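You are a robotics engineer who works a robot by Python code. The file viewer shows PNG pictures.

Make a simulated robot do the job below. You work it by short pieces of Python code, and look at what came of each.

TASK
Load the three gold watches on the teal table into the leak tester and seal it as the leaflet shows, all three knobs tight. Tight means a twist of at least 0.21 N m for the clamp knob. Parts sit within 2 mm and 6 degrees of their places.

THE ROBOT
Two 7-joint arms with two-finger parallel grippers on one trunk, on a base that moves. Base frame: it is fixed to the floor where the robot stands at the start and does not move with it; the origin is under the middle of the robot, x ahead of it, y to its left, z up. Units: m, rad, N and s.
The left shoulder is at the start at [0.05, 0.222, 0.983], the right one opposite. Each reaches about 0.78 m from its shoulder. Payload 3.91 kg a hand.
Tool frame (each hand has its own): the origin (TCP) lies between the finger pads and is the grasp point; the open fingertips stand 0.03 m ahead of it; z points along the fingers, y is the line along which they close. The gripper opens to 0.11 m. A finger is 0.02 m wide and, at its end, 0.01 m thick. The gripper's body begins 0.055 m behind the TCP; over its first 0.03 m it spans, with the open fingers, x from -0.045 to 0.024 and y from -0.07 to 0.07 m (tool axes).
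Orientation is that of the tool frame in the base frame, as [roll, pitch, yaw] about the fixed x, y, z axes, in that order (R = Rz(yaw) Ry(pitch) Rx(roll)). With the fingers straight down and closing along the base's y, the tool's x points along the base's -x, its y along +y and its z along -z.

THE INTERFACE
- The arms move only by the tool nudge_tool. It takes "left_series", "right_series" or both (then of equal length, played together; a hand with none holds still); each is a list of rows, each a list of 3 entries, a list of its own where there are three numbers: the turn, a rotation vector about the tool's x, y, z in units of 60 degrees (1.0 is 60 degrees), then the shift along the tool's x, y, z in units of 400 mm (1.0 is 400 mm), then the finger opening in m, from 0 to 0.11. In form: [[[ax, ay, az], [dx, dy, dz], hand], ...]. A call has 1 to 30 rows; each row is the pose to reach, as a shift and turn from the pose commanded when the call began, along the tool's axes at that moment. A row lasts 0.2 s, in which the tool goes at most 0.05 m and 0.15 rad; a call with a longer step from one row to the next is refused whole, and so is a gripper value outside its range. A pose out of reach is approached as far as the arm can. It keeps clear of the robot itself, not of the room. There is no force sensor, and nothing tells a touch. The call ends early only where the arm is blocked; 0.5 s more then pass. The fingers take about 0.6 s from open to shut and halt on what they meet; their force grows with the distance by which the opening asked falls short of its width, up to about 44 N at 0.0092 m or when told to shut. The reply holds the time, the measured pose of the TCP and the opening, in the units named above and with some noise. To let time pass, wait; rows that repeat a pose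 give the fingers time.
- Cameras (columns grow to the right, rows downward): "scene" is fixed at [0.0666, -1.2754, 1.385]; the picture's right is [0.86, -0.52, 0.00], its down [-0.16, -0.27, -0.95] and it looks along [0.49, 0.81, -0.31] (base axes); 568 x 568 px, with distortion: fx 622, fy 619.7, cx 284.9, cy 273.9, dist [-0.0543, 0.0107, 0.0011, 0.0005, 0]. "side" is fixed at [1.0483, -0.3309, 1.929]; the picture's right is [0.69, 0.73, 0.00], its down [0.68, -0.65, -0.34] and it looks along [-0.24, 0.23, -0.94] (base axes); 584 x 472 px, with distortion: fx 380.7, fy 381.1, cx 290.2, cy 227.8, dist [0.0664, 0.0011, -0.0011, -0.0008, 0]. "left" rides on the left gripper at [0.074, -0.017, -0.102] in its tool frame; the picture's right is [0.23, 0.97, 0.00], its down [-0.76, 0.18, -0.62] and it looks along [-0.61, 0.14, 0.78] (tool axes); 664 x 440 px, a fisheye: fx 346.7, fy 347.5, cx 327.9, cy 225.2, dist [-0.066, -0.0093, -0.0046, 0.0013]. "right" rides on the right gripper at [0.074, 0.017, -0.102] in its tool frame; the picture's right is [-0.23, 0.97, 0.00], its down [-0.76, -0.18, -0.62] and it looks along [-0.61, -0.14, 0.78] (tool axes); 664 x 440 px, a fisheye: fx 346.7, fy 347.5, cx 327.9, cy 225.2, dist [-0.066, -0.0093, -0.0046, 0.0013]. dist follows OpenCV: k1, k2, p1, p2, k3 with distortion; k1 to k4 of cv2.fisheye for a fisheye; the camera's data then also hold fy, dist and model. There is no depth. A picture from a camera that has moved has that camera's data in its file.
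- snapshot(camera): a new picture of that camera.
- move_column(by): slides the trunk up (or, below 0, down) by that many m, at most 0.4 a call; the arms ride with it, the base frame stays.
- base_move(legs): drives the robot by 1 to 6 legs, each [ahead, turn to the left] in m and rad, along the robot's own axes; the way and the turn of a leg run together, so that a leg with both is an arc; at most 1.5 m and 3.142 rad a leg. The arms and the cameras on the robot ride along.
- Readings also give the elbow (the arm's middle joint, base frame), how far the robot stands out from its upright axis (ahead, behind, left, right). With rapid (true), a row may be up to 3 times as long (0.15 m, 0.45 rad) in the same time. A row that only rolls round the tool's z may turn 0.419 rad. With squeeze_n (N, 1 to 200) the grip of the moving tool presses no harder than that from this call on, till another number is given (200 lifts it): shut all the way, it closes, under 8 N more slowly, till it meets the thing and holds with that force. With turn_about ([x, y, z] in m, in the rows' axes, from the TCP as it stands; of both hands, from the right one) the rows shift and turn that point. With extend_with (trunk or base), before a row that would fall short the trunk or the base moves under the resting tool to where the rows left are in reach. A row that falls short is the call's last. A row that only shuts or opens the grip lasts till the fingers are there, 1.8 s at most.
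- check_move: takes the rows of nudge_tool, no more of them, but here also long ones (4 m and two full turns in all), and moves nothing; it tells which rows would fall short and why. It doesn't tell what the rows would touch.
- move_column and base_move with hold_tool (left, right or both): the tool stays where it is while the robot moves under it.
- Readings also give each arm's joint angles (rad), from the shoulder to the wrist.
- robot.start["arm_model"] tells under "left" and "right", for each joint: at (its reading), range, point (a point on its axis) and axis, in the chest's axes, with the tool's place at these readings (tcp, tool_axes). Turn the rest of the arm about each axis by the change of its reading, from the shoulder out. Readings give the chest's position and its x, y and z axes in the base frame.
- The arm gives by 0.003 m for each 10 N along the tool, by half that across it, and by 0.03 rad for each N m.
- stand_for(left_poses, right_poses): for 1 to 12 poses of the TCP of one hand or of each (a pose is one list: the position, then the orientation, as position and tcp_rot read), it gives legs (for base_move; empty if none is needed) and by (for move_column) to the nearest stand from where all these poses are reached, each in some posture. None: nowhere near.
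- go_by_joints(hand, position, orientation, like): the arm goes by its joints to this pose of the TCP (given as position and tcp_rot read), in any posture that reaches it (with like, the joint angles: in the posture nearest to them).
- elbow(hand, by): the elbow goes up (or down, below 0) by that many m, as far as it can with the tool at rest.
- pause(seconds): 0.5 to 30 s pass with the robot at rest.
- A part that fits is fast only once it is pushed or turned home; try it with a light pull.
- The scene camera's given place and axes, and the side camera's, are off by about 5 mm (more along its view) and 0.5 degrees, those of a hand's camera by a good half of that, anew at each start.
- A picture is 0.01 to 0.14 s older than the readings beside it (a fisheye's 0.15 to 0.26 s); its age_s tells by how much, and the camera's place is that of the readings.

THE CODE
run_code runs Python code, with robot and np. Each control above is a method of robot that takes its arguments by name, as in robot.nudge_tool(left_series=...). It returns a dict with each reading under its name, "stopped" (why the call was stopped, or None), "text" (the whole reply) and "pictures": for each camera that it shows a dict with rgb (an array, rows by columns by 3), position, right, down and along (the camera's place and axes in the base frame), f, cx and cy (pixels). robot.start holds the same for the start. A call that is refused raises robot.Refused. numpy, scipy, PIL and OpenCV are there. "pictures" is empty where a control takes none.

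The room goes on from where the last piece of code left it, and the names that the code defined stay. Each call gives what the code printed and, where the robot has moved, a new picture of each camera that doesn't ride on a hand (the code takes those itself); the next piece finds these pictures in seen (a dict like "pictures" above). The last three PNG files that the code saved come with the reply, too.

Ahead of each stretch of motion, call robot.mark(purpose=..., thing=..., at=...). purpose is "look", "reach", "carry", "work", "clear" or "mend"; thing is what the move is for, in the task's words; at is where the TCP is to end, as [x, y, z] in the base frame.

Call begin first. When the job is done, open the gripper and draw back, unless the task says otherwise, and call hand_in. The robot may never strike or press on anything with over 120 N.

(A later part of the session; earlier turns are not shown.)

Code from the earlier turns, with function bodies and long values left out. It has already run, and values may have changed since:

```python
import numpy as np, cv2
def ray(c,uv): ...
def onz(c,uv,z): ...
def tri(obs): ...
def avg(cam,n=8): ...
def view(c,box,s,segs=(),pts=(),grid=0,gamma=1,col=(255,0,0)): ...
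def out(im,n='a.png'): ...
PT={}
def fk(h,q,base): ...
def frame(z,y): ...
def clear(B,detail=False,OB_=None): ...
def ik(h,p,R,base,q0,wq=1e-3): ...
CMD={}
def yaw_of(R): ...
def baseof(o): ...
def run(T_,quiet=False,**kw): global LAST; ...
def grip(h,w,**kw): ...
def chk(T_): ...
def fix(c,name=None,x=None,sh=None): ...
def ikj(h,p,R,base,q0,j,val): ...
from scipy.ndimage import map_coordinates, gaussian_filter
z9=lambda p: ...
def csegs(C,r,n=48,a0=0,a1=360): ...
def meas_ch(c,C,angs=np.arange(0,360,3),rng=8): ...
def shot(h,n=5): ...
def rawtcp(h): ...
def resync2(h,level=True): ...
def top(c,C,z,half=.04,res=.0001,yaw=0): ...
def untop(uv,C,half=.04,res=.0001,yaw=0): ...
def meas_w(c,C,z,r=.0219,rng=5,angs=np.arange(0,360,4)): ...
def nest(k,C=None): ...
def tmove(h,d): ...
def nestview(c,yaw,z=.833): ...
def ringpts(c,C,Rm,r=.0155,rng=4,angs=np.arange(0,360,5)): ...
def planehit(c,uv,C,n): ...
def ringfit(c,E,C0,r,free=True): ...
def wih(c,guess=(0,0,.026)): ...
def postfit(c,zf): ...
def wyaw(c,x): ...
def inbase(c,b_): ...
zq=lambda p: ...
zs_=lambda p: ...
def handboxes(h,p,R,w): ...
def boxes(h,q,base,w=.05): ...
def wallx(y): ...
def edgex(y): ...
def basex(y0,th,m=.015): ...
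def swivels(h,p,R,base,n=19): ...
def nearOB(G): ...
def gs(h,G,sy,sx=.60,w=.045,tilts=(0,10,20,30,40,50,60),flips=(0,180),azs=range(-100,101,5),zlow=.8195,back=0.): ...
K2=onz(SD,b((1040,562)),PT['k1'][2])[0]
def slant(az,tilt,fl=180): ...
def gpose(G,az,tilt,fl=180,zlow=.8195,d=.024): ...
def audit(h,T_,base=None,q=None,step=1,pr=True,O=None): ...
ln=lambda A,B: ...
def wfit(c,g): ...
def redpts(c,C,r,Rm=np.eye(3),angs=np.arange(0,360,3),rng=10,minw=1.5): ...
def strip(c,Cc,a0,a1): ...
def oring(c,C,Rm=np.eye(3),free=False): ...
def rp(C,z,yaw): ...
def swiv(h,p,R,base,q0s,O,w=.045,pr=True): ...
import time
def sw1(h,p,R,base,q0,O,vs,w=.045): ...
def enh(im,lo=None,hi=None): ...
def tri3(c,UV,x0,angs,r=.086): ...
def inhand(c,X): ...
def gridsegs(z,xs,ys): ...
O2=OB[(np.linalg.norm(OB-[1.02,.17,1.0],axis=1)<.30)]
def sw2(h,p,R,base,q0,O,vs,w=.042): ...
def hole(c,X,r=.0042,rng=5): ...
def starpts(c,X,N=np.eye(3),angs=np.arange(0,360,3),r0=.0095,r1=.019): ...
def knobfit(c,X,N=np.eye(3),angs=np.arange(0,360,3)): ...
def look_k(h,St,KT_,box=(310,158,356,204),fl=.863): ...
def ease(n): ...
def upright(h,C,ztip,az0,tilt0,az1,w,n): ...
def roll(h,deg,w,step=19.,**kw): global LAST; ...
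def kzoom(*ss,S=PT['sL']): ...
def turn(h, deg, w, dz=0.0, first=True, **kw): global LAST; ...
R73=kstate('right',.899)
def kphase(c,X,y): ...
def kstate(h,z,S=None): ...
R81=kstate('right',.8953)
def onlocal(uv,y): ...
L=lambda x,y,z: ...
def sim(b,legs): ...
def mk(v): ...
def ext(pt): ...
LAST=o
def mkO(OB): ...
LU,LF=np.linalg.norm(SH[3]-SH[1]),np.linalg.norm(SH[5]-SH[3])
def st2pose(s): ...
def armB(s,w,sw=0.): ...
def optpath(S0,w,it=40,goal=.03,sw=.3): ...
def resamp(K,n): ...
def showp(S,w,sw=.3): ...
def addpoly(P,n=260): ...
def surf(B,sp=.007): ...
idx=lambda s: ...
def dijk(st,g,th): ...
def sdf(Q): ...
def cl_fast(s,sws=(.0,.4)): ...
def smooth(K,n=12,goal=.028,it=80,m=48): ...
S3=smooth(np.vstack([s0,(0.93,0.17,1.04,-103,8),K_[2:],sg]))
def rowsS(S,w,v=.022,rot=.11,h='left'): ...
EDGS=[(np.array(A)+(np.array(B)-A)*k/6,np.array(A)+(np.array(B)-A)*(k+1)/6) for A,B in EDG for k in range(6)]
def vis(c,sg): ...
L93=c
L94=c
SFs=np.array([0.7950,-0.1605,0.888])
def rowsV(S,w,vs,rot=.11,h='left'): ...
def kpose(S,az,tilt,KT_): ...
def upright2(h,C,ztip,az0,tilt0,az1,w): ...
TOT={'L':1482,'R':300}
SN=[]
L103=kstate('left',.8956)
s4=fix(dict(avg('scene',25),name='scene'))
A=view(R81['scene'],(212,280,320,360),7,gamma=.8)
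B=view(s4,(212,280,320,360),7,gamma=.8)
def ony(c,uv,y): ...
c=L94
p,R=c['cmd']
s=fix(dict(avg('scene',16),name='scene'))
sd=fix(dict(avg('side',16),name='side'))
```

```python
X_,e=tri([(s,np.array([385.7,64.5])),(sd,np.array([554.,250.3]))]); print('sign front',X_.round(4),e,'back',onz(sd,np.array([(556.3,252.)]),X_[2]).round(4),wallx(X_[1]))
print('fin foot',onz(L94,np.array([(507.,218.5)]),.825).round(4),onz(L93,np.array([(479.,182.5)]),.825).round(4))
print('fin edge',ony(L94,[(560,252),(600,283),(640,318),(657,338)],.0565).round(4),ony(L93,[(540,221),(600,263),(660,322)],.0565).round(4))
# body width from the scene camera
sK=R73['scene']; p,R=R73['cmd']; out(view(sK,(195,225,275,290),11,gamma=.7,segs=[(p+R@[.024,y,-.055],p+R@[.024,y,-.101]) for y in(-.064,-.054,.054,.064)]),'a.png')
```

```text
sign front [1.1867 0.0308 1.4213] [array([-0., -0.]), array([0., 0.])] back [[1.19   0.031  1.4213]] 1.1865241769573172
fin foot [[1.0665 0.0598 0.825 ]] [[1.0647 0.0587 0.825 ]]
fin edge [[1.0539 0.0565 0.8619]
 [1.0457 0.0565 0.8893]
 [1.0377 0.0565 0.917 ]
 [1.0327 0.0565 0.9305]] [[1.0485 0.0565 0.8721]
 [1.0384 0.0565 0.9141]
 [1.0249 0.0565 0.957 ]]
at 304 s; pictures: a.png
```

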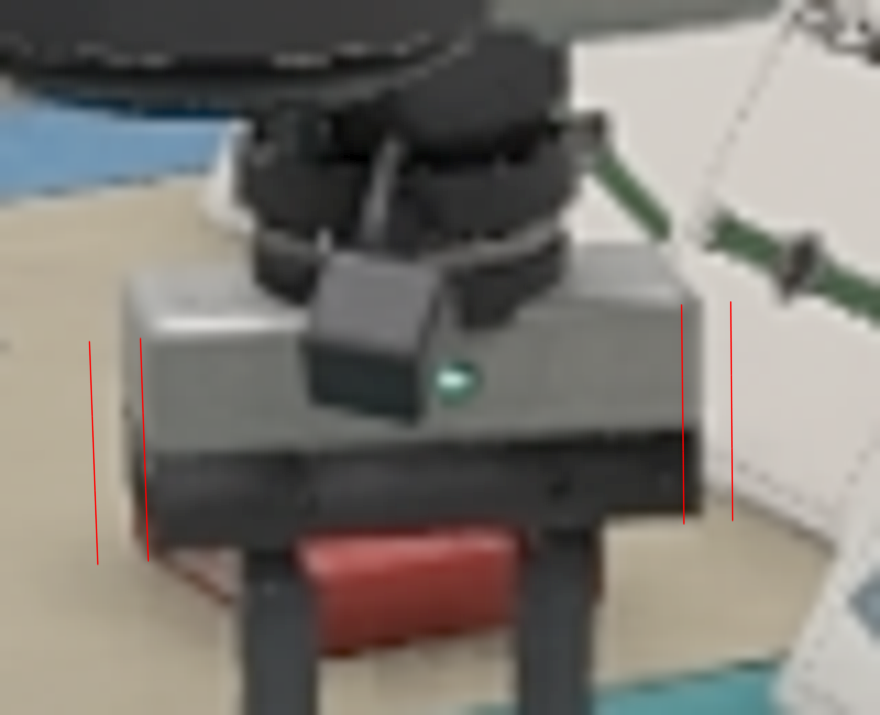

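```python
def handboxes(h,p,R,w):
    sy=-1 if h=='left' else 1
    cam=p+R@[.083,sy*.019,-.114]; root=p+R@[.03,sy*.007,-.126]
    B=[('j7',p+R@[0,0,-.13],R,(.0,.0,.03),.035,1),('body',p+R@[0,0,-.082],R,(.024,max(.057,w/2+.016),.027),0,0),('bump',p+R@[-.034,0,-.08],R,(.011,.02,.024),0,0),
       ('cam',cam,R,(0,0,0),.019,0),('strut',(cam+root)/2,frame(cam-root,R[:,1]),(0,0,.028),.007,0)]
    for s in(-1,1): B+=[('fing',p+R@[0,s*(w/2+.008),-.025],R,(.011,.008,.03),0,0),('tip',p+R@[0,s*(w/2+.005),.017],R,(.01,.005,.013),0,0)]
    return B
HP,HR=surf(handboxes('left',np.zeros(3),np.eye(3),.042)+[('wr',np.array([0,0,-.19]),np.eye(3),(0,0,0),.036,0)],.008); HP=HP-[0,0,.024]
bB=baseof(LAST); SHL=fk('left',np.array(LAST['left_joint angles']),bB)[2][1]; print(bB,SHL)
G2=np.array([1.1212,0.037,.83]); O2b=np.vstack([O2,O2[O2[:,1]>.24]-[0,.003,0]])
def clB(B,detail=True):
    r=clear(B,OB_=O2b).reshape(-1,3); r[[i for i,b_ in enumerate(B) if b_[0] in('tip','fing')],0]+=.006; i,j=np.unravel_index(r.argmin(),r.shape); return round(r.min()*1000),B[i][0][:4],'lwt'[j]
for az in(-75,-80,-85):
  for tilt in(38,42,46,50):
    p,R=gpose(G2,az,tilt,180); q0=ik('left',p,R,bB,np.array([1.3,1.3,-1.9,.7,-.5,1.,-1.5]))[0]; row=[]
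    for v in(-2.3,-2.0,-1.7,-1.4):
        q,e=ikj('left',p,R,bB,q0,2,v); row.append(clB(boxes('left',q,bB,.042)) if e<1e-3 else None)
    print(az,tilt,'hand',clB(handboxes('left',p,R,.042)),row,q0.round(2))
```

```text
[ 0.3643      0.0252     -0.91481412  1.2046    ] [0.57087911 0.12110574 1.2046    ]
-75 38 hand (12, 'body', 'l') [(-2, 'fore', 'l'), (0, 'fore', 'l'), (2, 'fore', 'l'), (5, 'fore', 'l')] [ 1.1   1.27 -1.84  0.77 -0.27  0.78 -1.57]
-75 42 hand (13, 'body', 'l') [(5, 'fore', 'l'), (9, 'fore', 'l'), (11, 'fore', 'l'), (13, 'body', 'l')] [ 1.03  1.27 -1.79  0.76 -0.14  0.8  -1.68]
-75 46 hand (13, 'body', 'l') [(13, 'body', 'l'), (13, 'body', 'l'), (13, 'body', 'l'), (13, 'body', 'l')] [ 0.95  1.27 -1.73  0.73 -0.02  0.83 -1.78]
-75 50 hand (14, 'body', 'l') [(9, 'wris', 'l'), (9, 'wris', 'l'), (8, 'fore', 'l'), (7, 'fore', 'l')] [ 0.87  1.25 -1.67  0.69  0.09  0.87 -1.87]
-80 38 hand (16, 'body', 'w') [(-5, 'fore', 'l'), (-1, 'fore', 'l'), (3, 'fore', 'l'), (4, 'fore', 'l')] [ 1.07  1.22 -1.81  0.65 -0.26  0.91 -1.65]
-80 42 hand (17, 'body', 'w') [(3, 'fore', 'l'), (8, 'fore', 'l'), (10, 'fore', 'l'), (12, 'fore', 'l')] [ 1.    1.21 -1.75  0.61 -0.15  0.94 -1.74]
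-80 46 hand (18, 'body', 'w') [(10, 'fore', 'l'), (14, 'fore', 'l'), (14, 'fore', 'l'), (13, 'fore', 'l')] [ 0.92  1.19 -1.69  0.56 -0.06  0.98 -1.82]
-80 50 hand (18, 'body', 'w') [(10, 'fore', 'l'), (8, 'fore', 'l'), (7, 'fore', 'l'), (5, 'fore', 'l')] [ 0.85  1.16 -1.62  0.49  0.02  1.04 -1.89]
-85 38 hand (12, 'body', 'w') [(-8, 'fore', 'l'), (-5, 'fore', 'l'), (-1, 'fore', 'l'), (0, 'fore', 'l')] [ 1.03  1.14 -1.77  0.47 -0.26  1.05 -1.74]
-85 42 hand (13, 'body', 'w') [(-3, 'fore', 'l'), (1, 'fore', 'l'), (4, 'fore', 'l'), (6, 'fore', 'l')] [ 0.96  1.11 -1.7   0.39 -0.18  1.11 -1.81]
-85 46 hand (13, 'body', 'w') [(0, 'fore', 'l'), (3, 'fore', 'l'), (5, 'fore', 'l'), (7, 'fore', 'l')] [ 0.89  1.04 -1.61  0.24 -0.12  1.21 -1.87]
-85 50 hand (14, 'body', 'w') [None, None, None, None] [ 0.84  1.   -1.54  0.14 -0.08  1.27 -1.92]
at 304 s; pictures: none, as the robot has not moved
```

```python
for zc in(1.2046,1.17,1.14):
  for az,tilt in[(-78,39),(-78,42),(-78,44),(-78,46)]:
    bb=np.r_[bB[:3],zc]; p,R=gpose(G2,az,tilt,180); q0=ik('left',p,R,bb,np.array([1.3,1.3,-1.9,.7,-.5,1.,-1.5]))[0]; row=[]
    for v in(-2.3,-2.0,-1.7,-1.4):
        q,e=ikj('left',p,R,bb,q0,2,v); row.append(clB(boxes('left',q,bb,.042))[0] if e<1e-3 else None)
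    print(zc,az,tilt,row)
pg2,Rg2=gpose(G2,-78,45.5,180); sg2=np.r_[pg2+Rg2[:,2]*.024,-78,45.5]
t0=time.time()
S2=smooth(np.vstack([S3[10],S3[14],S3[20],S3[26],S3[30],(1.10,.125,.895,-92,20),(1.11,.09,.87,-85,33),(1.118,.06,.85,-80,42),sg2]),n=12,goal=.026,it=80); print(time.time()-t0)
for s_ in S2[1::2]: print(s_.round(3),cl_fast(s_,(0.,.3))[0].min().round(4),clB(armB(s_,.042,.15)[0]),round(cl_fast(s_)[1],3))
```

```text
1.2046 -78 39 [-1, 2, 5, 7]
1.2046 -78 42 [4, 9, 11, 13]
1.2046 -78 44 [8, 12, 15, 16]
1.2046 -78 46 [12, 16, 14, 13]
1.17 -78 39 [6, 8, 11, 12]
1.17 -78 42 [12, 15, 16, 16]
1.17 -78 44 [16, 16, 15, 14]
1.17 -78 46 [14, 12, 11, 10]
1.14 -78 39 [11, 13, 15, 15]
1.14 -78 42 [16, 16, 16, 16]
1.14 -78 44 [15, 14, 13, 12]
1.14 -78 46 [11, 10, 9, 8]
60.85536980628967
[   0.953    0.184    1.017 -111.795   11.875] 0.0227 (30, 'tip', 'l') 0.412
[   0.965    0.188    1.012 -111.443   13.263] 0.0227 (29, 'body', 'l') 0.427
[   0.977    0.19     1.007 -111.26    14.485] 0.0234 (24, 'body', 'l') 0.442
[   0.99     0.189    1.002 -111.297   15.461] 0.0224 (23, 'body', 'l') 0.456
[   1.002    0.185    0.997 -111.524   16.153] 0.0242 (25, 'body', 'l') 0.469
[   1.015    0.18     0.991 -111.88    16.576] 0.0257 (26, 'body', 'l') 0.481
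[   1.027    0.174    0.986 -112.262   16.846] 0.0257 (26, 'body', 'l') 0.492
[   1.038    0.167    0.979 -112.556   17.084] 0.0257 (25, 'bump', 'l') 0.503
[   1.05     0.16     0.973 -112.646   17.388] 0.0249 (22, 'bump', 'l') 0.514
[   1.06     0.153    0.965 -112.404   17.849] 0.024 (21, 'bump', 'l') 0.524
[   1.07     0.146    0.956 -111.654   18.524] 0.0241 (21, 'bump', 'l') 0.533
[   1.078    0.139    0.947 -110.226   19.448] 0.0237 (21, 'bump', 'l') 0.541
[   1.084    0.132    0.939 -108.082   20.546] 0.0248 (21, 'wris', 'l') 0.547
[   1.089    0.125    0.93  -105.246   21.703] 0.0244 (20, 'wris', 'l') 0.55
[   1.093    0.117    0.923 -101.825   22.924] 0.0223 (19, 'wris', 'l') 0.551
[  1.096   0.108   0.918 -97.971  24.282] 0.0224 (20, 'wris', 'l') 0.55
[  1.098   0.099   0.913 -93.888  25.926] 0.0231 (19, 'wris', 'l') 0.548
[  1.1     0.091   0.908 -89.816  28.06 ] 0.023 (17, 'wris', 'l') 0.545
[  1.103   0.082   0.903 -85.961  30.672] 0.0233 (12, 'wris', 'l') 0.542
[  1.107   0.074   0.897 -82.485  33.483] 0.0237 (9, 'wris', 'l') 0.541
[  1.112   0.066   0.889 -79.659  36.322] 0.0233 (8, 'wris', 'l') 0.542
[  1.116   0.057   0.876 -77.967  39.257] 0.0223 (8, 'wris', 'l') 0.546
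[  1.119   0.047   0.855 -77.615  42.337] 0.0195 (10, 'wris', 'l') 0.555
[  1.121   0.037   0.831 -78.     45.5  ] 0.0115 (15, 'fore', 'l') 0.569
at 304 s; pictures: none, as the robot has not moved
```

```python
WP,WR=surf([('wrist',np.zeros(3),np.eye(3),(0,0,.037),.031,1)],.009)
FP,FR=surf([('fore2',np.array([0,0,-.1]),np.eye(3),(.022,.025,.1),.006,0)],.012)
HP,HR=surf(handboxes('left',np.zeros(3),np.eye(3),.042),.009); HP=HP-[0,0,.024]
def cl_fast(s,sws=(.0,.3)):
    R=slant(s[3],s[4],180); G=np.array(s[:3]); Q=[G+HP@R.T]; r=[HR-np.where(HP[:,2]>-.03,.005,0)]
    wr=G-R[:,2]*.214; d=wr-SHL; D=np.linalg.norm(d); u=d/D; Dc=min(D,LU+LF-.002)
    a=(LU**2-LF**2+Dc*Dc)/(2*Dc); hh=np.sqrt(LU**2-a*a); l=np.cross([0,0,1.],u); l/=np.linalg.norm(l); up=np.cross(u,l)
    for sw in sws:
        el=SHL+a*u+hh*(np.cos(sw)*l+np.sin(sw)*up); z=(wr-el)/np.linalg.norm(wr-el); y=np.cross(z,R[:,2]); y/=np.linalg.norm(y)
        Q+=[wr+WP@frame(y,z).T,wr+FP@frame(z,y).T]; r+=[WR,FR]
    Q=np.vstack(Q); return sdf(Q)-np.concatenate(r)-np.where(Q[:,1]>.2,.002,0),D
t0=time.time()
pg2,Rg2=gpose(G2,-78,45,180); sg2=np.r_[pg2+Rg2[:,2]*.024,-78,45]; S2[-1]=sg2
S2=smooth(S2,n=13,goal=.024,it=70); print(time.time()-t0)
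for s_ in S2[1::2]: print(s_.round(3),cl_fast(s_)[0].min().round(4),clB(armB(s_,.042,.15)[0]),round(cl_fast(s_)[1],3))
```

```text
91.38366293907166
[   0.953    0.183    1.016 -111.539   12.331] 0.026 (29, 'tip', 'l') 0.413
[   0.966    0.184    1.01  -110.676   14.55 ] 0.0237 (25, 'tip', 'l') 0.43
[   0.979    0.184    1.003 -109.975   16.364] 0.0198 (20, 'body', 'l') 0.445
[   0.992    0.182    0.997 -109.5     17.616] 0.021 (22, 'body', 'l') 0.46
[   1.005    0.178    0.991 -109.27    18.257] 0.024 (24, 'body', 'l') 0.472
[   1.018    0.172    0.985 -109.226   18.389] 0.0247 (25, 'body', 'l') 0.483
[   1.03     0.167    0.979 -109.246   18.229] 0.0244 (25, 'body', 'l') 0.494
[   1.041    0.162    0.973 -109.238   17.897] 0.0242 (24, 'bump', 'l') 0.503
[   1.052    0.157    0.967 -109.124   17.444] 0.0223 (21, 'bump', 'l') 0.513
[   1.062    0.153    0.961 -108.742   16.982] 0.022 (21, 'bump', 'l') 0.521
[   1.071    0.149    0.955 -107.892   16.653] 0.0225 (21, 'bump', 'l') 0.528
[   1.079    0.146    0.948 -106.53    16.525] 0.0223 (21, 'bump', 'l') 0.535
[   1.086    0.142    0.941 -104.707   16.61 ] 0.0231 (22, 'bump', 'l') 0.54
[   1.092    0.139    0.935 -102.475   16.849] 0.0229 (23, 'body', 'l') 0.544
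[  1.096   0.134   0.929 -99.884  17.156] 0.0213 (22, 'body', 'l') 0.546
[  1.099   0.13    0.923 -96.948  17.545] 0.0204 (21, 'body', 'l') 0.546
[  1.101   0.124   0.918 -93.685  18.109] 0.0213 (22, 'body', 'l') 0.545
[  1.102   0.117   0.912 -90.255  19.181] 0.0244 (25, 'body', 'l') 0.543
[  1.103   0.11    0.905 -86.871  21.122] 0.0248 (25, 'wris', 'l') 0.541
[  1.104   0.101   0.895 -83.704  23.883] 0.0199 (20, 'wris', 'l') 0.54
[  1.107   0.088   0.882 -80.95   27.368] 0.0167 (17, 'wris', 'l') 0.541
[  1.111   0.071   0.866 -79.007  31.976] 0.0153 (16, 'wris', 'l') 0.546
[  1.116   0.054   0.848 -78.173  38.053] 0.0151 (14, 'wris', 'l') 0.555
[  1.121   0.037   0.831 -78.     45.   ] 0.0131 (16, 'fore', 'l') 0.568
at 304 s; pictures: none, as the robot has not moved
```

```python
OFF=np.array([-.002,-.002,.002,0,0])
robot.mark(purpose='clear',thing='clamp knob',at=[0.665,-0.23,0.99])
grip('left',.042)
c=kstate('left',.8956); L104=c
p,R=CMD['left']; s0=np.r_[p+R[:,2]*.024,yaw_of(R)-180,0]; print(s0)
def smoothS(K,n=60,sig=2.):
    S=resamp(K,n); S[1:-1]=gaussian_filter(np.vstack([2*S[0]-S[9:0:-1],S,2*S[-1]-S[-2:-11:-1]]),(sig,0))[10:-10]; return S
head=smoothS([s0,s0+[0,0,.06,0,0],(0.74,-0.12,.99,-215,3),(0.82,0.02,1.005,-165,6),(0.89,0.14,1.015,-122,9),S2[0]+OFF,S2[3]+OFF,S2[6]+OFF])
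robot.mark(purpose='reach',thing='clamp knob',at=list(map(float,pg2)))
vs=np.where(head[:,0]>.9,.026,.04)
T_=rowsV(head,.042,vs,rot=.135); print(len(T_['left'])); audit('left',T_,step=3); chk(T_)
```

```text
t 304.4 stopped None base [ 0.3641  0.0254 -0.9149  1.2046]
  left [ 0.6623 -0.2336  0.9116] err mm [-0.1  0.4 -1.6] rot err deg [0.35 0.22 0.1 ] yaw -70.2 w 0.0423 q [ 1.62  0.46 -1.98  1.86 -1.64  1.19 -2.05] el [ 0.83  -0.023  1.21 ]
hole [ 0.66423 -0.23476  0.00434] 0.07 phase rel hand, r (0.9, 0.01382) cmd yaw -70.3
[   0.66243645   -0.23398412    0.8892     -250.321563      0.        ]
24
0 [ 0.663 -0.234  0.929] (0.1317, 'tip', 'table') q [ 1.65  0.47 -1.96  1.88 -1.61  1.22 -2.05] e 0.0000
3 [ 0.697 -0.185  0.991] (0.1902, 'fore1', 'leaf') q [ 1.8   0.7  -1.92  2.06 -1.48  1.32 -1.87] e 0.0000
6 [ 0.744 -0.114  1.014] (0.1779, 'tip', 'leaf') q [ 1.89  1.03 -1.94  2.2  -1.44  1.4  -1.67] e 0.0000
9 [ 0.782 -0.051  1.021] (0.1596, 'tip', 'leaf') q [ 1.95  1.34 -1.96  2.26 -1.44  1.5  -1.51] e 0.0000
12 [0.818 0.013 1.028] (0.1309, 'tip', 'leaf') q [ 1.99  1.65 -1.93  2.26 -1.45  1.62 -1.39] e 0.0000
15 [0.855 0.077 1.033] (0.0948, 'tip', 'leaf') q [ 2.01  1.89 -1.85  2.18 -1.48  1.73 -1.29] e 0.0000
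18 [0.897 0.143 1.039] (0.0571, 'tip', 'leaf') q [ 2.01  2.05 -1.76  2.02 -1.51  1.79 -1.21] e 0.0000
21 [0.963 0.185 1.035] (0.0151, 'tip', 'leaf') q [ 2.04  2.   -1.77  1.67 -1.5   1.76 -1.31] e 0.0000
23 [0.986 0.188 1.025] (0.0184, 'body', 'leaf') q [ 2.05  1.95 -1.82  1.53 -1.46  1.7  -1.37] e 0.0000
worst (0.0151, 'tip', 'leaf', 21)
every row is in reach
at 304 s; pictures: scene, side, b.png
```

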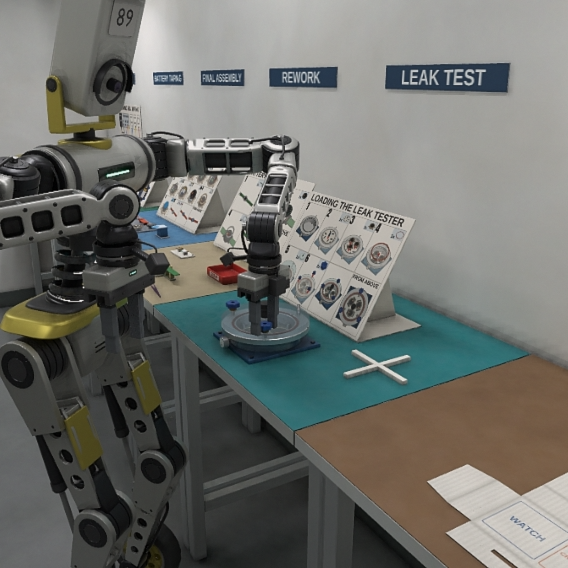

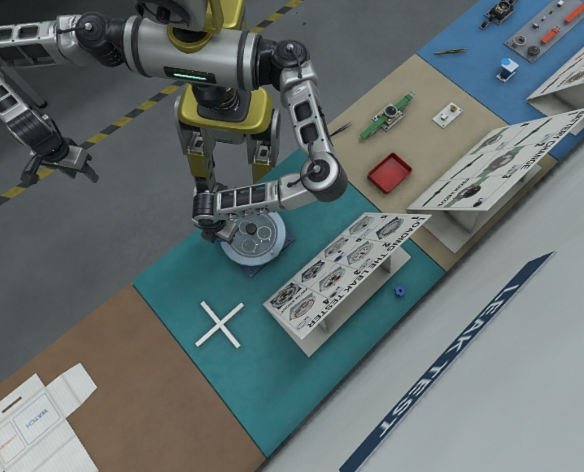

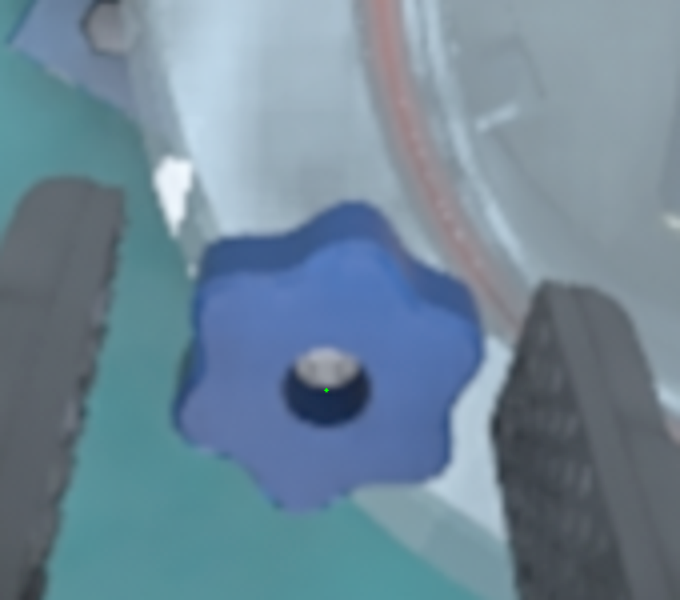

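```python
e_=np.array([0,.007,0,0,0])
head=smoothS([s0,s0+[0,0,.06,0,0],(0.74,-0.12,.99,-215,3),(0.82,0.02,1.005,-165,6),(0.89,0.145,1.015,-122,9),S2[0]+OFF+e_*1.3,S2[3]+OFF+e_,S2[6]+OFF+e_*.4],sig=1.6)
T_=rowsV(head,.042,np.where(head[:,0]>.9,.026,.04),rot=.135); audit('left',T_,pr=False); chk(T_); run(T_)
c=shot('left',8); L105=c
out(view(c,(0,0,664,440),1.8,segs=vis(c,EDGS),pts=[K2]),'a.png')
bB=baseof(LAST); SHL=fk('left',np.array(LAST['left_joint angles']),bB)[2][1]
Sin=np.vstack([head[-1],S2[8:44]+OFF]); T_=rowsV(Sin,.042,np.full(99,.017),rot=.1); audit('left',T_,O=O2b+OFF[:3],step=2); chk(T_); print(Sin[-1])
```

```text
worst (0.0212, 'body', 'leaf', 23)
every row is in reach
t 309.7 stopped None base [ 0.3642  0.0254 -0.9147  1.207 ]
  left [0.9841 0.1906 1.0251] err mm [-2.2  0.2 -0.2] rot err deg [0.15 0.1  0.17] yaw 70.5 w 0.0423 q [ 1.89  1.94 -1.75  1.52 -1.4   1.64 -1.39] el [0.744 0.361 1.177]
0 [0.992 0.188 1.023] (0.0226, 'body', 'leaf') q [ 1.9   1.93 -1.76  1.5  -1.39  1.63 -1.4 ] e 0.0000
2 [1.015 0.179 1.011] (0.0251, 'body', 'leaf') q [ 1.9   1.84 -1.83  1.37 -1.35  1.57 -1.45] e 0.0000
4 [1.041 0.167 0.998] (0.0244, 'body', 'leaf') q [ 1.88  1.73 -1.91  1.23 -1.3   1.5  -1.5 ] e 0.0000
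6 [1.067 0.156 0.983] (0.021, 'bump', 'leaf') q [ 1.84  1.61 -1.98  1.08 -1.22  1.43 -1.55] e 0.0000
8 [1.088 0.146 0.963] (0.0225, 'bump', 'leaf') q [ 1.75  1.51 -2.04  0.94 -1.09  1.33 -1.55] e 0.0000
10 [1.099 0.13  0.943] (0.0214, 'body', 'leaf') q [ 1.68  1.46 -2.07  0.91 -0.99  1.21 -1.42] e 0.0000
12 [1.101 0.112 0.923] (0.0223, 'wrist', 'leaf') q [ 1.61  1.46 -2.09  0.96 -0.86  1.05 -1.31] e 0.0000
14 [1.105 0.092 0.9  ] (0.0158, 'wrist', 'leaf') q [ 1.49  1.42 -2.09  0.94 -0.64  0.91 -1.37] e 0.0000
16 [1.107 0.081 0.888] (0.015, 'wrist', 'leaf') q [ 1.41  1.39 -2.07  0.91 -0.5   0.86 -1.44] e 0.0000
worst (0.015, 'wrist', 'leaf', 16)
every row is in reach
[  1.10935654   0.06898268   0.86750627 -79.00674242  31.97557558]
at 310 s; pictures: scene, side, a.png
```

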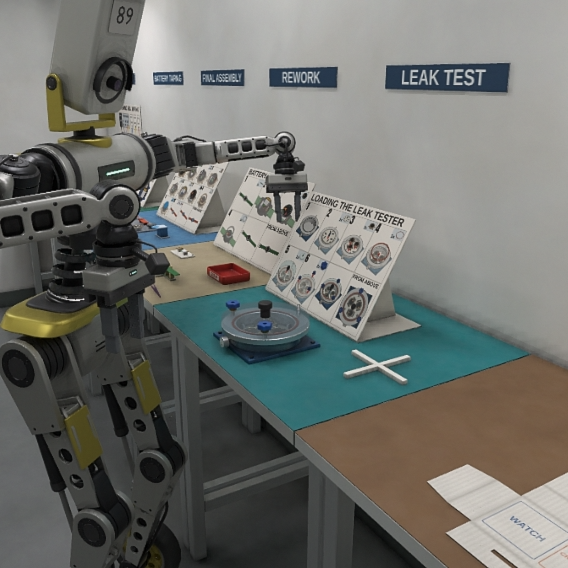

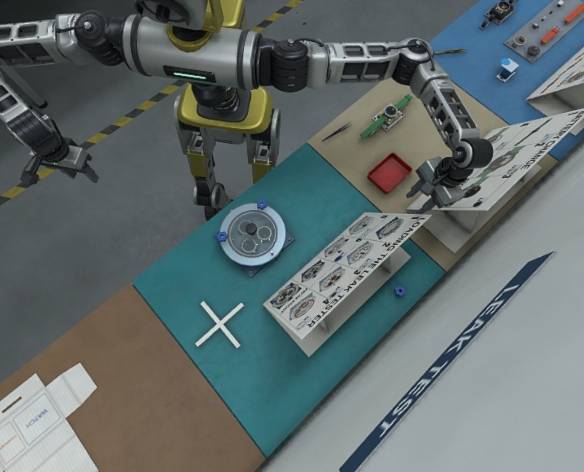

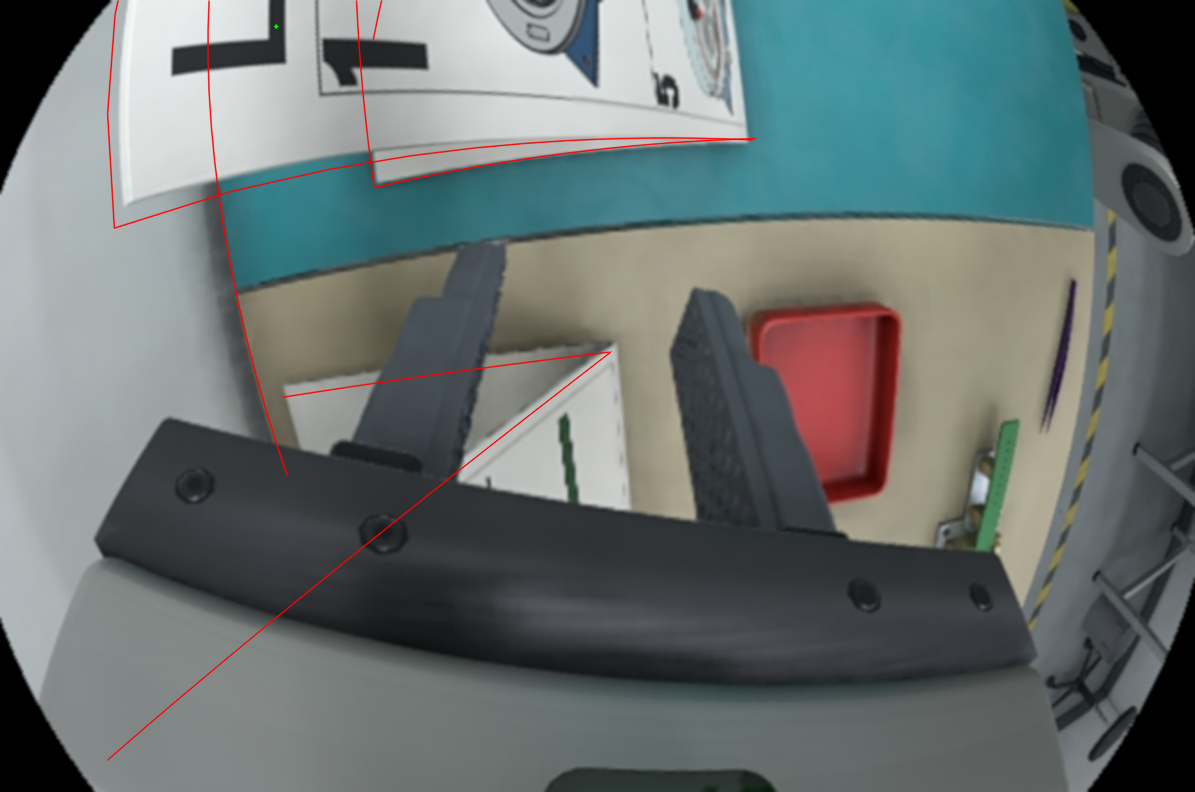

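```python
run(T_)
c=shot('left',8); L106=c
for z in(.835,.838): X,v=knobfit(c,(1.1195,.035,z))
out(view(c,(0,0,664,440),1.8,segs=vis(c,EDGS),pts=[K2]),'a.png')
sd=fix(dict(avg('side',10),name='side')); out(view(sd,(385,170,495,305),7),'b.png')
q=np.array(LAST['left_joint angles']); print(clear(boxes('left',q,baseof(LAST),.042),True,O2b))
```

```text
t 313.6 stopped None base [ 0.3643  0.0254 -0.9147  1.207 ]
  left [1.1063 0.0827 0.8865] err mm [-0.6  1.2 -1.4] rot err deg [0.34 0.39 0.08] yaw 101.3 w 0.0423 q [ 1.37  1.39 -2.03  0.9  -0.5   0.87 -1.44] el [0.843 0.243 1.184]
knob hole [1.11984 0.03422 0.0042 ] 0.02 star r 0.01367 phase 20.8 dist 0.1772
knob hole [1.11992 0.03497 0.00412] 0.02 star r 0.01344 phase 20.9 dist 0.1741
(0.0137, 'fore2', 'leaf')
at 314 s; pictures: scene, side, a.png, b.png
```

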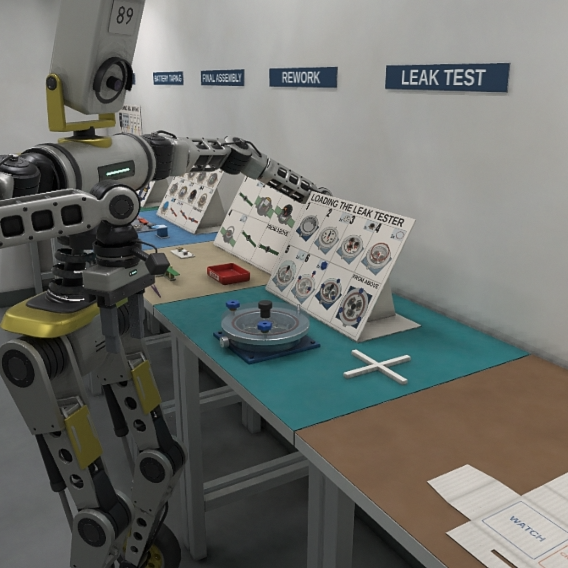

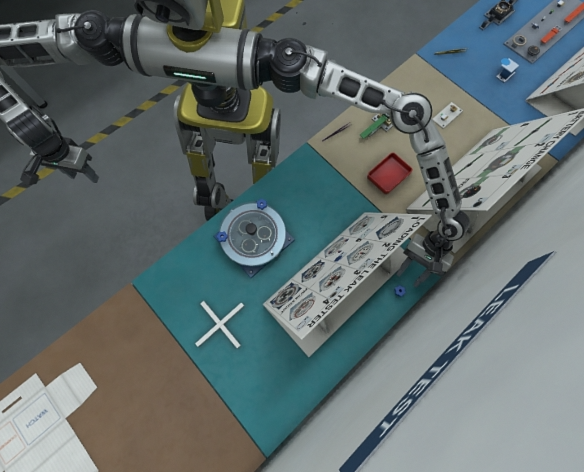

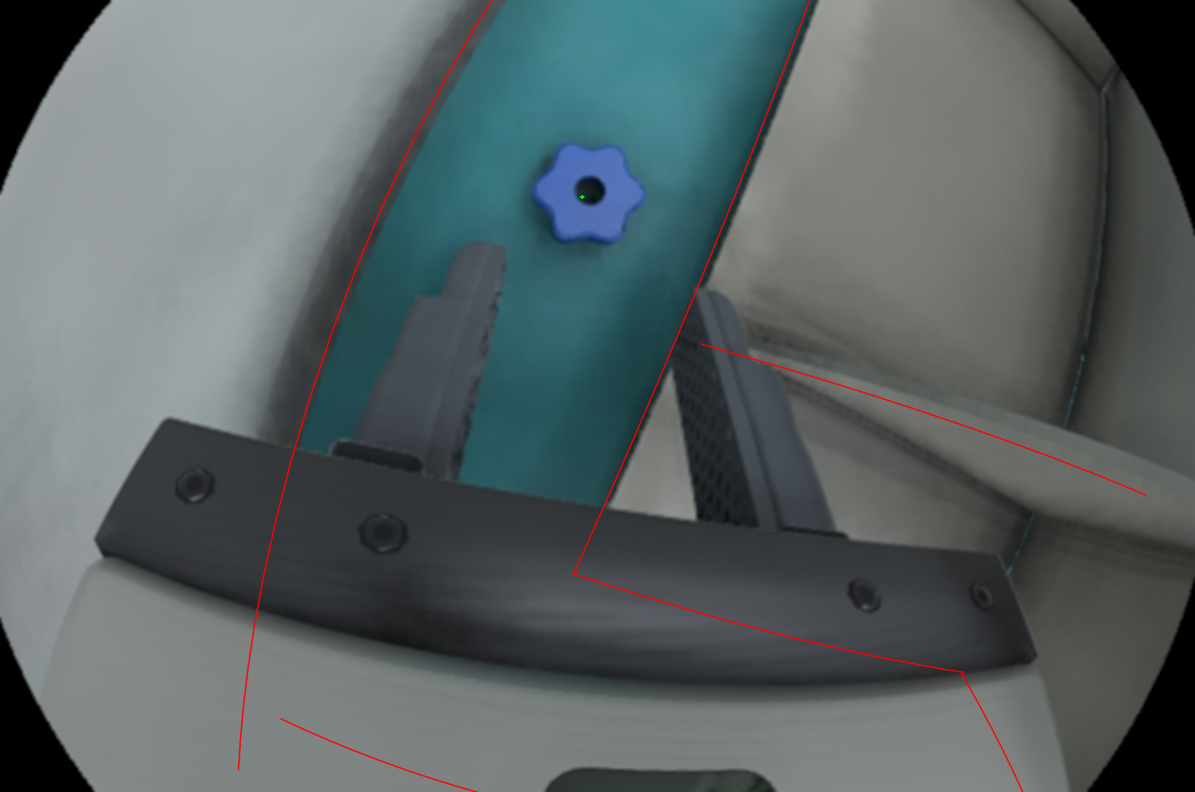

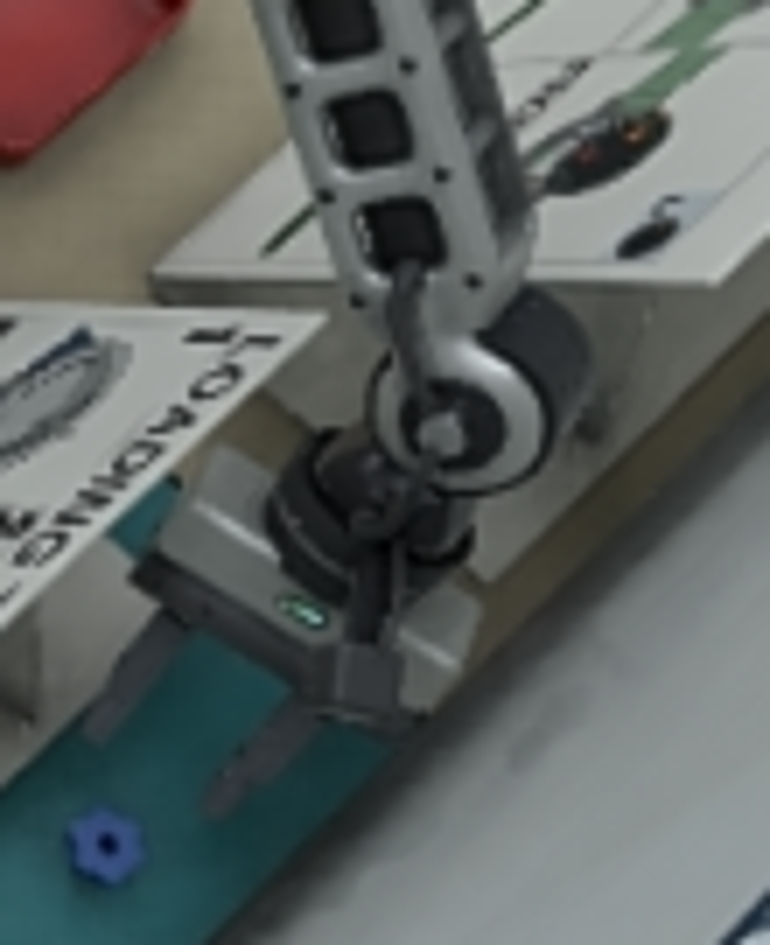

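```python
G2c=np.array([1.1199,.0352,.83]); pg2,Rg2=gpose(G2c,-78,45,180,zlow=.8225); sg2c=np.r_[pg2+Rg2[:,2]*.024,-78,45]
Sfin=np.vstack([Sin[-1],S2[44]+OFF+[.0003,0,0,0,0],S2[45]+OFF+[.0005,0,0,0,0],S2[46]+OFF+[.0006,0,0.0005,0,0],sg2c])
T_=rowsV(Sfin,.042,np.full(9,.011),rot=.06); audit('left',T_,O=O2b+OFF[:3]); chk(T_); run(T_)
c=shot('left',8); L107=c
X,v=knobfit(c,(1.1199,.035,.8378))
out(view(c,(0,0,664,440),1.6,segs=vis(c,EDGS),pts=[X]),'a.png')
sd=fix(dict(avg('side',10),name='side')); out(view(sd,(385,170,495,305),7),'b.png')
```

```text
0 [1.108 0.079 0.885] (0.015, 'wrist', 'leaf') q [ 1.36  1.38 -2.02  0.9  -0.47  0.86 -1.46] e 0.0000
1 [1.109 0.074 0.879] (0.0141, 'wrist', 'leaf') q [ 1.31  1.37 -2.01  0.87 -0.4   0.84 -1.51] e 0.0000
2 [1.111 0.069 0.872] (0.0136, 'wrist', 'leaf') q [ 1.24  1.34 -1.98  0.84 -0.29  0.84 -1.59] e 0.0000
3 [1.113 0.063 0.865] (0.0138, 'wrist', 'leaf') q [ 1.17  1.31 -1.94  0.79 -0.18  0.84 -1.66] e 0.0000
4 [1.115 0.057 0.858] (0.0132, 'tip', 'leaf') q [ 1.1   1.27 -1.9   0.73 -0.08  0.86 -1.74] e 0.0000
5 [1.116 0.054 0.853] (0.0135, 'tip', 'leaf') q [ 1.05  1.25 -1.87  0.69 -0.02  0.88 -1.79] e 0.0000
6 [1.116 0.052 0.851] (0.0138, 'tip', 'leaf') q [ 1.03  1.23 -1.86  0.67  0.01  0.89 -1.81] e 0.0000
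worst (0.0132, 'tip', 'leaf', 4)
every row is in reach
t 315.2 stopped None base [ 0.3643  0.0255 -0.9147  1.207 ]
  left [1.1169 0.0534 0.8496] err mm [ 0.5  1.6 -1.2] rot err deg [0.1  0.21 0.12] yaw 102.3 w 0.0423 q [ 1.01  1.22 -1.85  0.64  0.02  0.9  -1.81] el [0.847 0.209 1.138]
knob hole [1.11942 0.03378 0.00417] 0.04 star r 0.01335 phase 21.1 dist 0.137
at 315 s; pictures: scene, side, a.png, b.png
```

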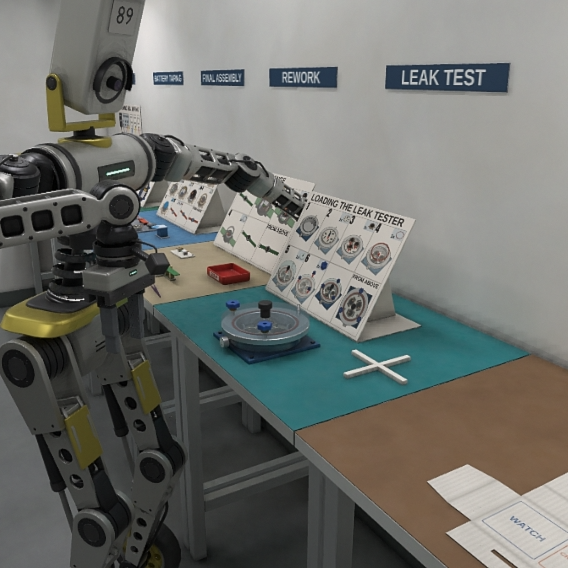

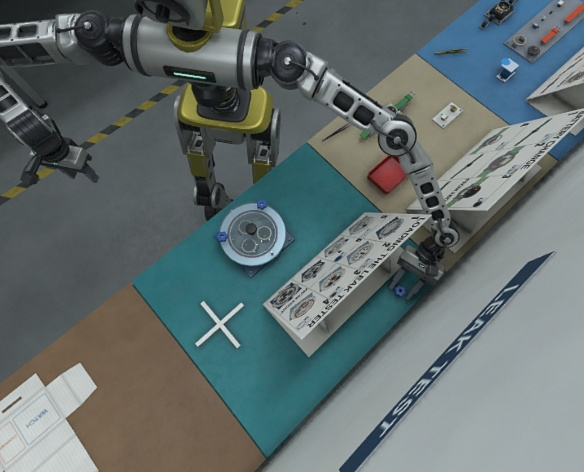

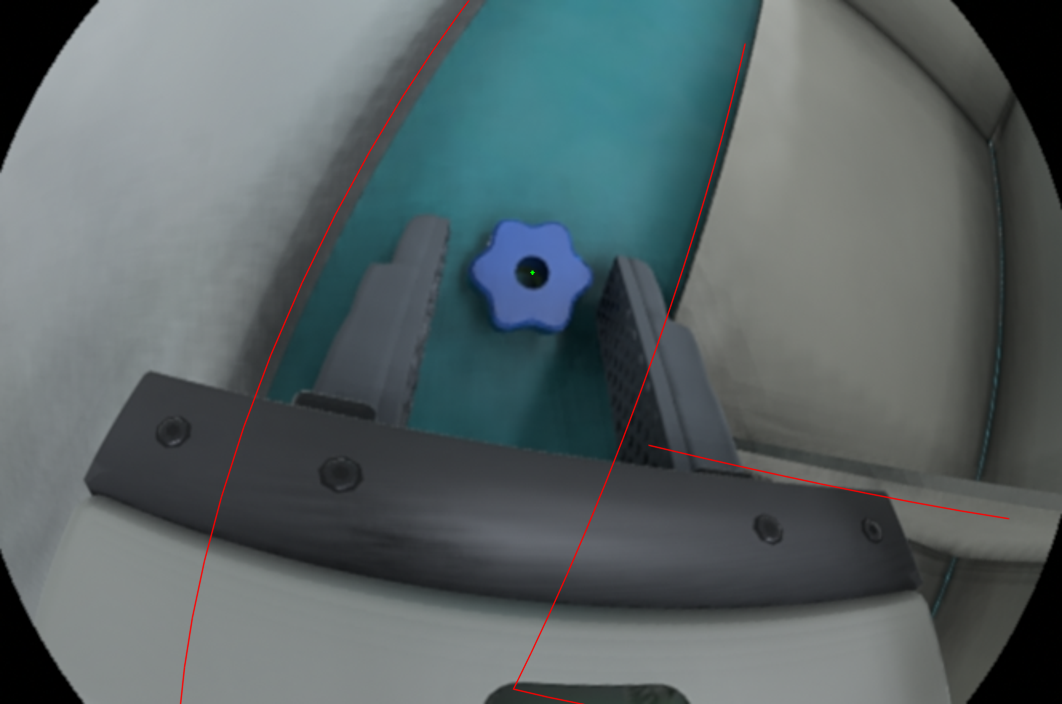

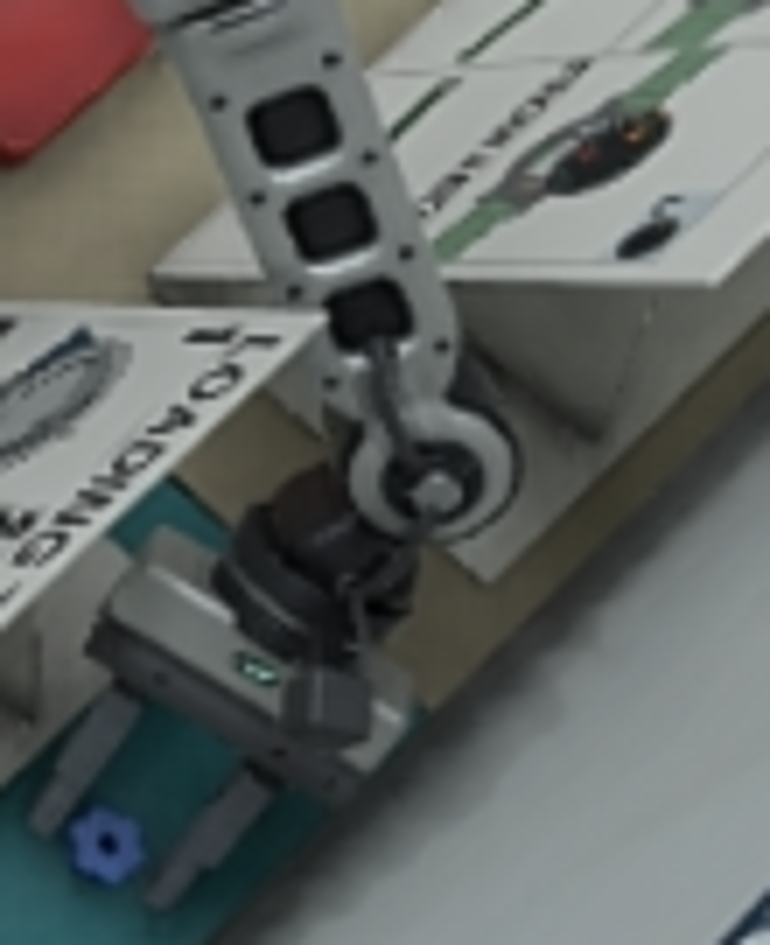

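```python
grip('left',0.0,squeeze_n=35)
c=shot('left',8); L108=c
X,v=knobfit(c,(1.1199,.0339,.8375),angs=np.r_[np.arange(-130,-20,3),np.arange(50,160,3)])
p,R=CMD['left']; KT2=(X-p)@R; print(KT2.round(4)); TL2=45; PH2=np.degrees(np.arctan2(v[2],v[1]))/6-(-78)
out(view(c,(240,100,430,260),4,pts=[X]),'a.png')
Sout=np.vstack([Sfin[::-1],Sin[-2::-1],S2[5]+OFF+e_*.5,S2[3]+OFF+e_,S2[0]+OFF+e_*1.3,(0.92,0.168,1.018,-115,12)])
Sout[1,2]+=.002
Ta=rowsV(Sout,0.0,np.full(99,.019),rot=.11); print(len(Ta['left'])); audit('left',{'left':[(a,b_,.031) for a,b_,_ in Ta['left']]},O=O2b+OFF[:3],step=3); chk(Ta)
bB=baseof(LAST); q=np.array([1.8,2.07,-1.63,1.9,-1.39,1.65,-1.18])
for az in(-40,-60,-80,-100,-120,-140):
    ph,Rh=kpose(SFs+[0,0,.013],az,45,KT2); q_,e=ik('left',ph,Rh,bB,np.array([1.53,1.2,-1.92,2.2,-1.8,.6,.3])); print(az,q_.round(2),round(e,4),clear(boxes('left',q_,bB,.03),True),np.linalg.norm(ph-Rh[:,2]*.19-SHL).round(3))
```

```text
t 316.0 stopped None base [ 0.364   0.0255 -0.9148  1.207 ]
  left [1.1171 0.0534 0.8498] err mm [ 0.7  1.6 -1. ] rot err deg [-0.14  0.2   0.08] yaw 102.3 w 0.0304 q [ 1.01  1.22 -1.85  0.64  0.02  0.9  -1.81] el [0.845 0.207 1.137]
knob hole [1.11973 0.03501 0.00422] 0.02 star r 0.01338 phase 21.4 dist 0.1369
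[0.0027 0.0002 0.0215]
22
0 [1.115 0.056 0.857] (0.0156, 'wrist', 'leaf') q [ 1.08  1.26 -1.88  0.72 -0.06  0.87 -1.76] e 0.0000
3 [1.106 0.087 0.895] (0.0155, 'wrist', 'leaf') q [ 1.39  1.41 -1.99  0.93 -0.61  0.9  -1.38] e 0.0000
6 [1.1   0.121 0.934] (0.0255, 'body', 'leaf') q [ 1.56  1.46 -1.96  0.94 -0.97  1.15 -1.34] e 0.0000
9 [1.084 0.148 0.968] (0.0216, 'bump', 'leaf') q [ 1.67  1.53 -1.91  0.97 -1.13  1.36 -1.55] e 0.0000
12 [1.043 0.166 0.997] (0.0241, 'bump', 'leaf') q [ 1.73  1.72 -1.8   1.23 -1.26  1.48 -1.51] e 0.0000
15 [0.997 0.186 1.02 ] (0.0234, 'body', 'leaf') q [ 1.74  1.9  -1.69  1.47 -1.32  1.56 -1.42] e 0.0000
18 [0.95  0.194 1.043] (0.0352, 'tip', 'leaf') q [ 1.72  2.03 -1.57  1.74 -1.41  1.66 -1.31] e 0.0000
21 [0.922 0.173 1.041] (0.0436, 'tip', 'leaf') q [ 1.72  2.06 -1.58  1.87 -1.4   1.65 -1.26] e 0.0000
worst (0.0137, 'wrist', 'leaf', 1)
every row is in reach
-40 [ 1.78  0.73 -2.54  2.34 -2.85  1.32  2.29] 0.0002 (0.0909, 'tip', 'leaf') 0.266
-60 [-0.14  0.75 -0.26  2.34 -2.85  1.18  0.57] 0.0032 (0.0873, 'tip', 'leaf') 0.264
-80 [ 1.17  1.36 -1.8   2.26 -2.78  0.57  1.03] 0.0 (0.0842, 'tip', 'leaf') 0.286
-100 [ 1.44  1.38 -2.03  2.1  -1.89  0.3  -0.04] 0.0 (0.0713, 'body', 'leaf') 0.325
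-120 [ 1.21  1.33 -1.71  1.91 -1.08  0.56 -1.07] 0.0 (0.0561, 'body', 'leaf') 0.371
-140 [ 1.15  1.21 -1.57  1.69 -0.92  0.92 -1.46] 0.0 (0.0394, 'wrist', 'leaf') 0.418
at 316 s; pictures: scene, side, a.png
```

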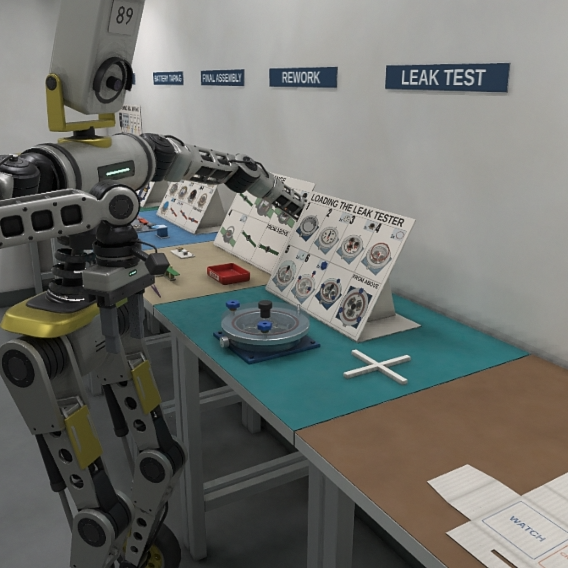

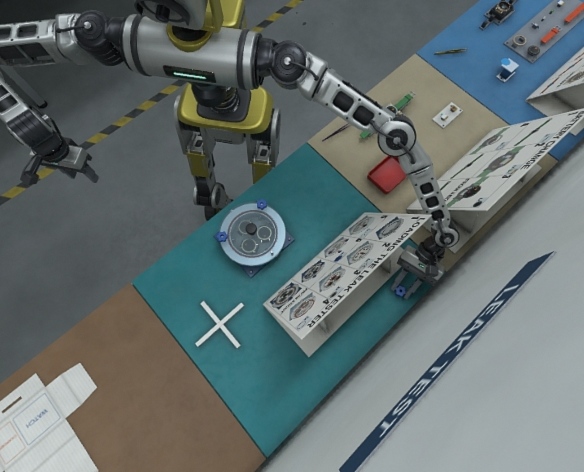

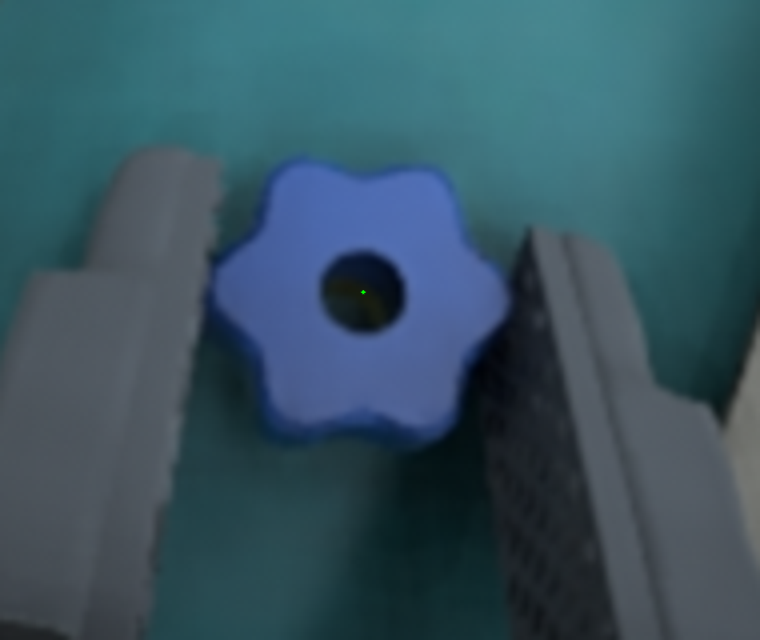

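```python
robot.mark(purpose='carry',thing='clamp knob',at=[float(SFs[0]),float(SFs[1]),0.92])
o=run(Ta)
if not o['stopped']:
    Rh=slant(-115,45,180); Gh=SFs+[-.001,-.001,.066]-Rh@KT2+Rh[:,2]*.024
    tail=smoothS([Sout[-1],(0.87,0.10,1.015,-115,18),(0.82,-0.03,1.0,-115,32),(*(Gh+[0.003,.02,.02]),-115,44),(*Gh,-115,45)],n=50,sig=1.5)
    Tb=rowsV(tail,0.0,np.full(99,.036)); audit('left',{'left':[(a,b_,.031) for a,b_,_ in Tb['left']]},step=2); chk(Tb)
    c=shot('left',6); out(view(c,(240,100,430,260),4),'a.png')
```

```text
t 320.8 stopped None base [ 0.364   0.0256 -0.9147  1.2064]
  left [0.9226 0.1724 1.0401] err mm [ 0.5 -0.1 -1.4] rot err deg [0.26 0.23 0.46] yaw 65.5 w 0.0304 q [ 1.9   2.06 -1.68  1.87 -1.46  1.74 -1.24] el [0.713 0.378 1.164]
0 [0.914 0.161 1.041] (0.048, 'tip', 'leaf') q [ 1.91  2.07 -1.69  1.91 -1.44  1.72 -1.21] e 0.0000
2 [0.876 0.11  1.038] (0.0773, 'body', 'leaf') q [ 1.93  2.06 -1.74  2.07 -1.37  1.63 -1.04] e 0.0000
4 [0.85  0.046 1.029] (0.0909, 'body', 'leaf') q [ 1.95  1.97 -1.85  2.15 -1.32  1.43 -0.9 ] e 0.0000
6 [ 0.826 -0.02   1.019] (0.1011, 'body', 'leaf') q [ 1.94  1.84 -1.98  2.19 -1.29  1.18 -0.8 ] e 0.0000
8 [ 0.812 -0.086  1.   ] (0.0975, 'body', 'leaf') q [ 1.89  1.64 -2.1   2.15 -1.24  0.85 -0.77] e 0.0000
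10 [ 0.803 -0.138  0.975] (0.0897, 'body', 'leaf') q [ 1.79  1.43 -2.15  2.07 -1.15  0.59 -0.82] e 0.0000
11 [ 0.801 -0.146  0.967] (0.0863, 'body', 'leaf') q [ 1.76  1.39 -2.15  2.05 -1.14  0.54 -0.83] e 0.0000
worst (0.048, 'tip', 'leaf', 0)
every row is in reach
at 321 s; pictures: scene, side, a.png
```

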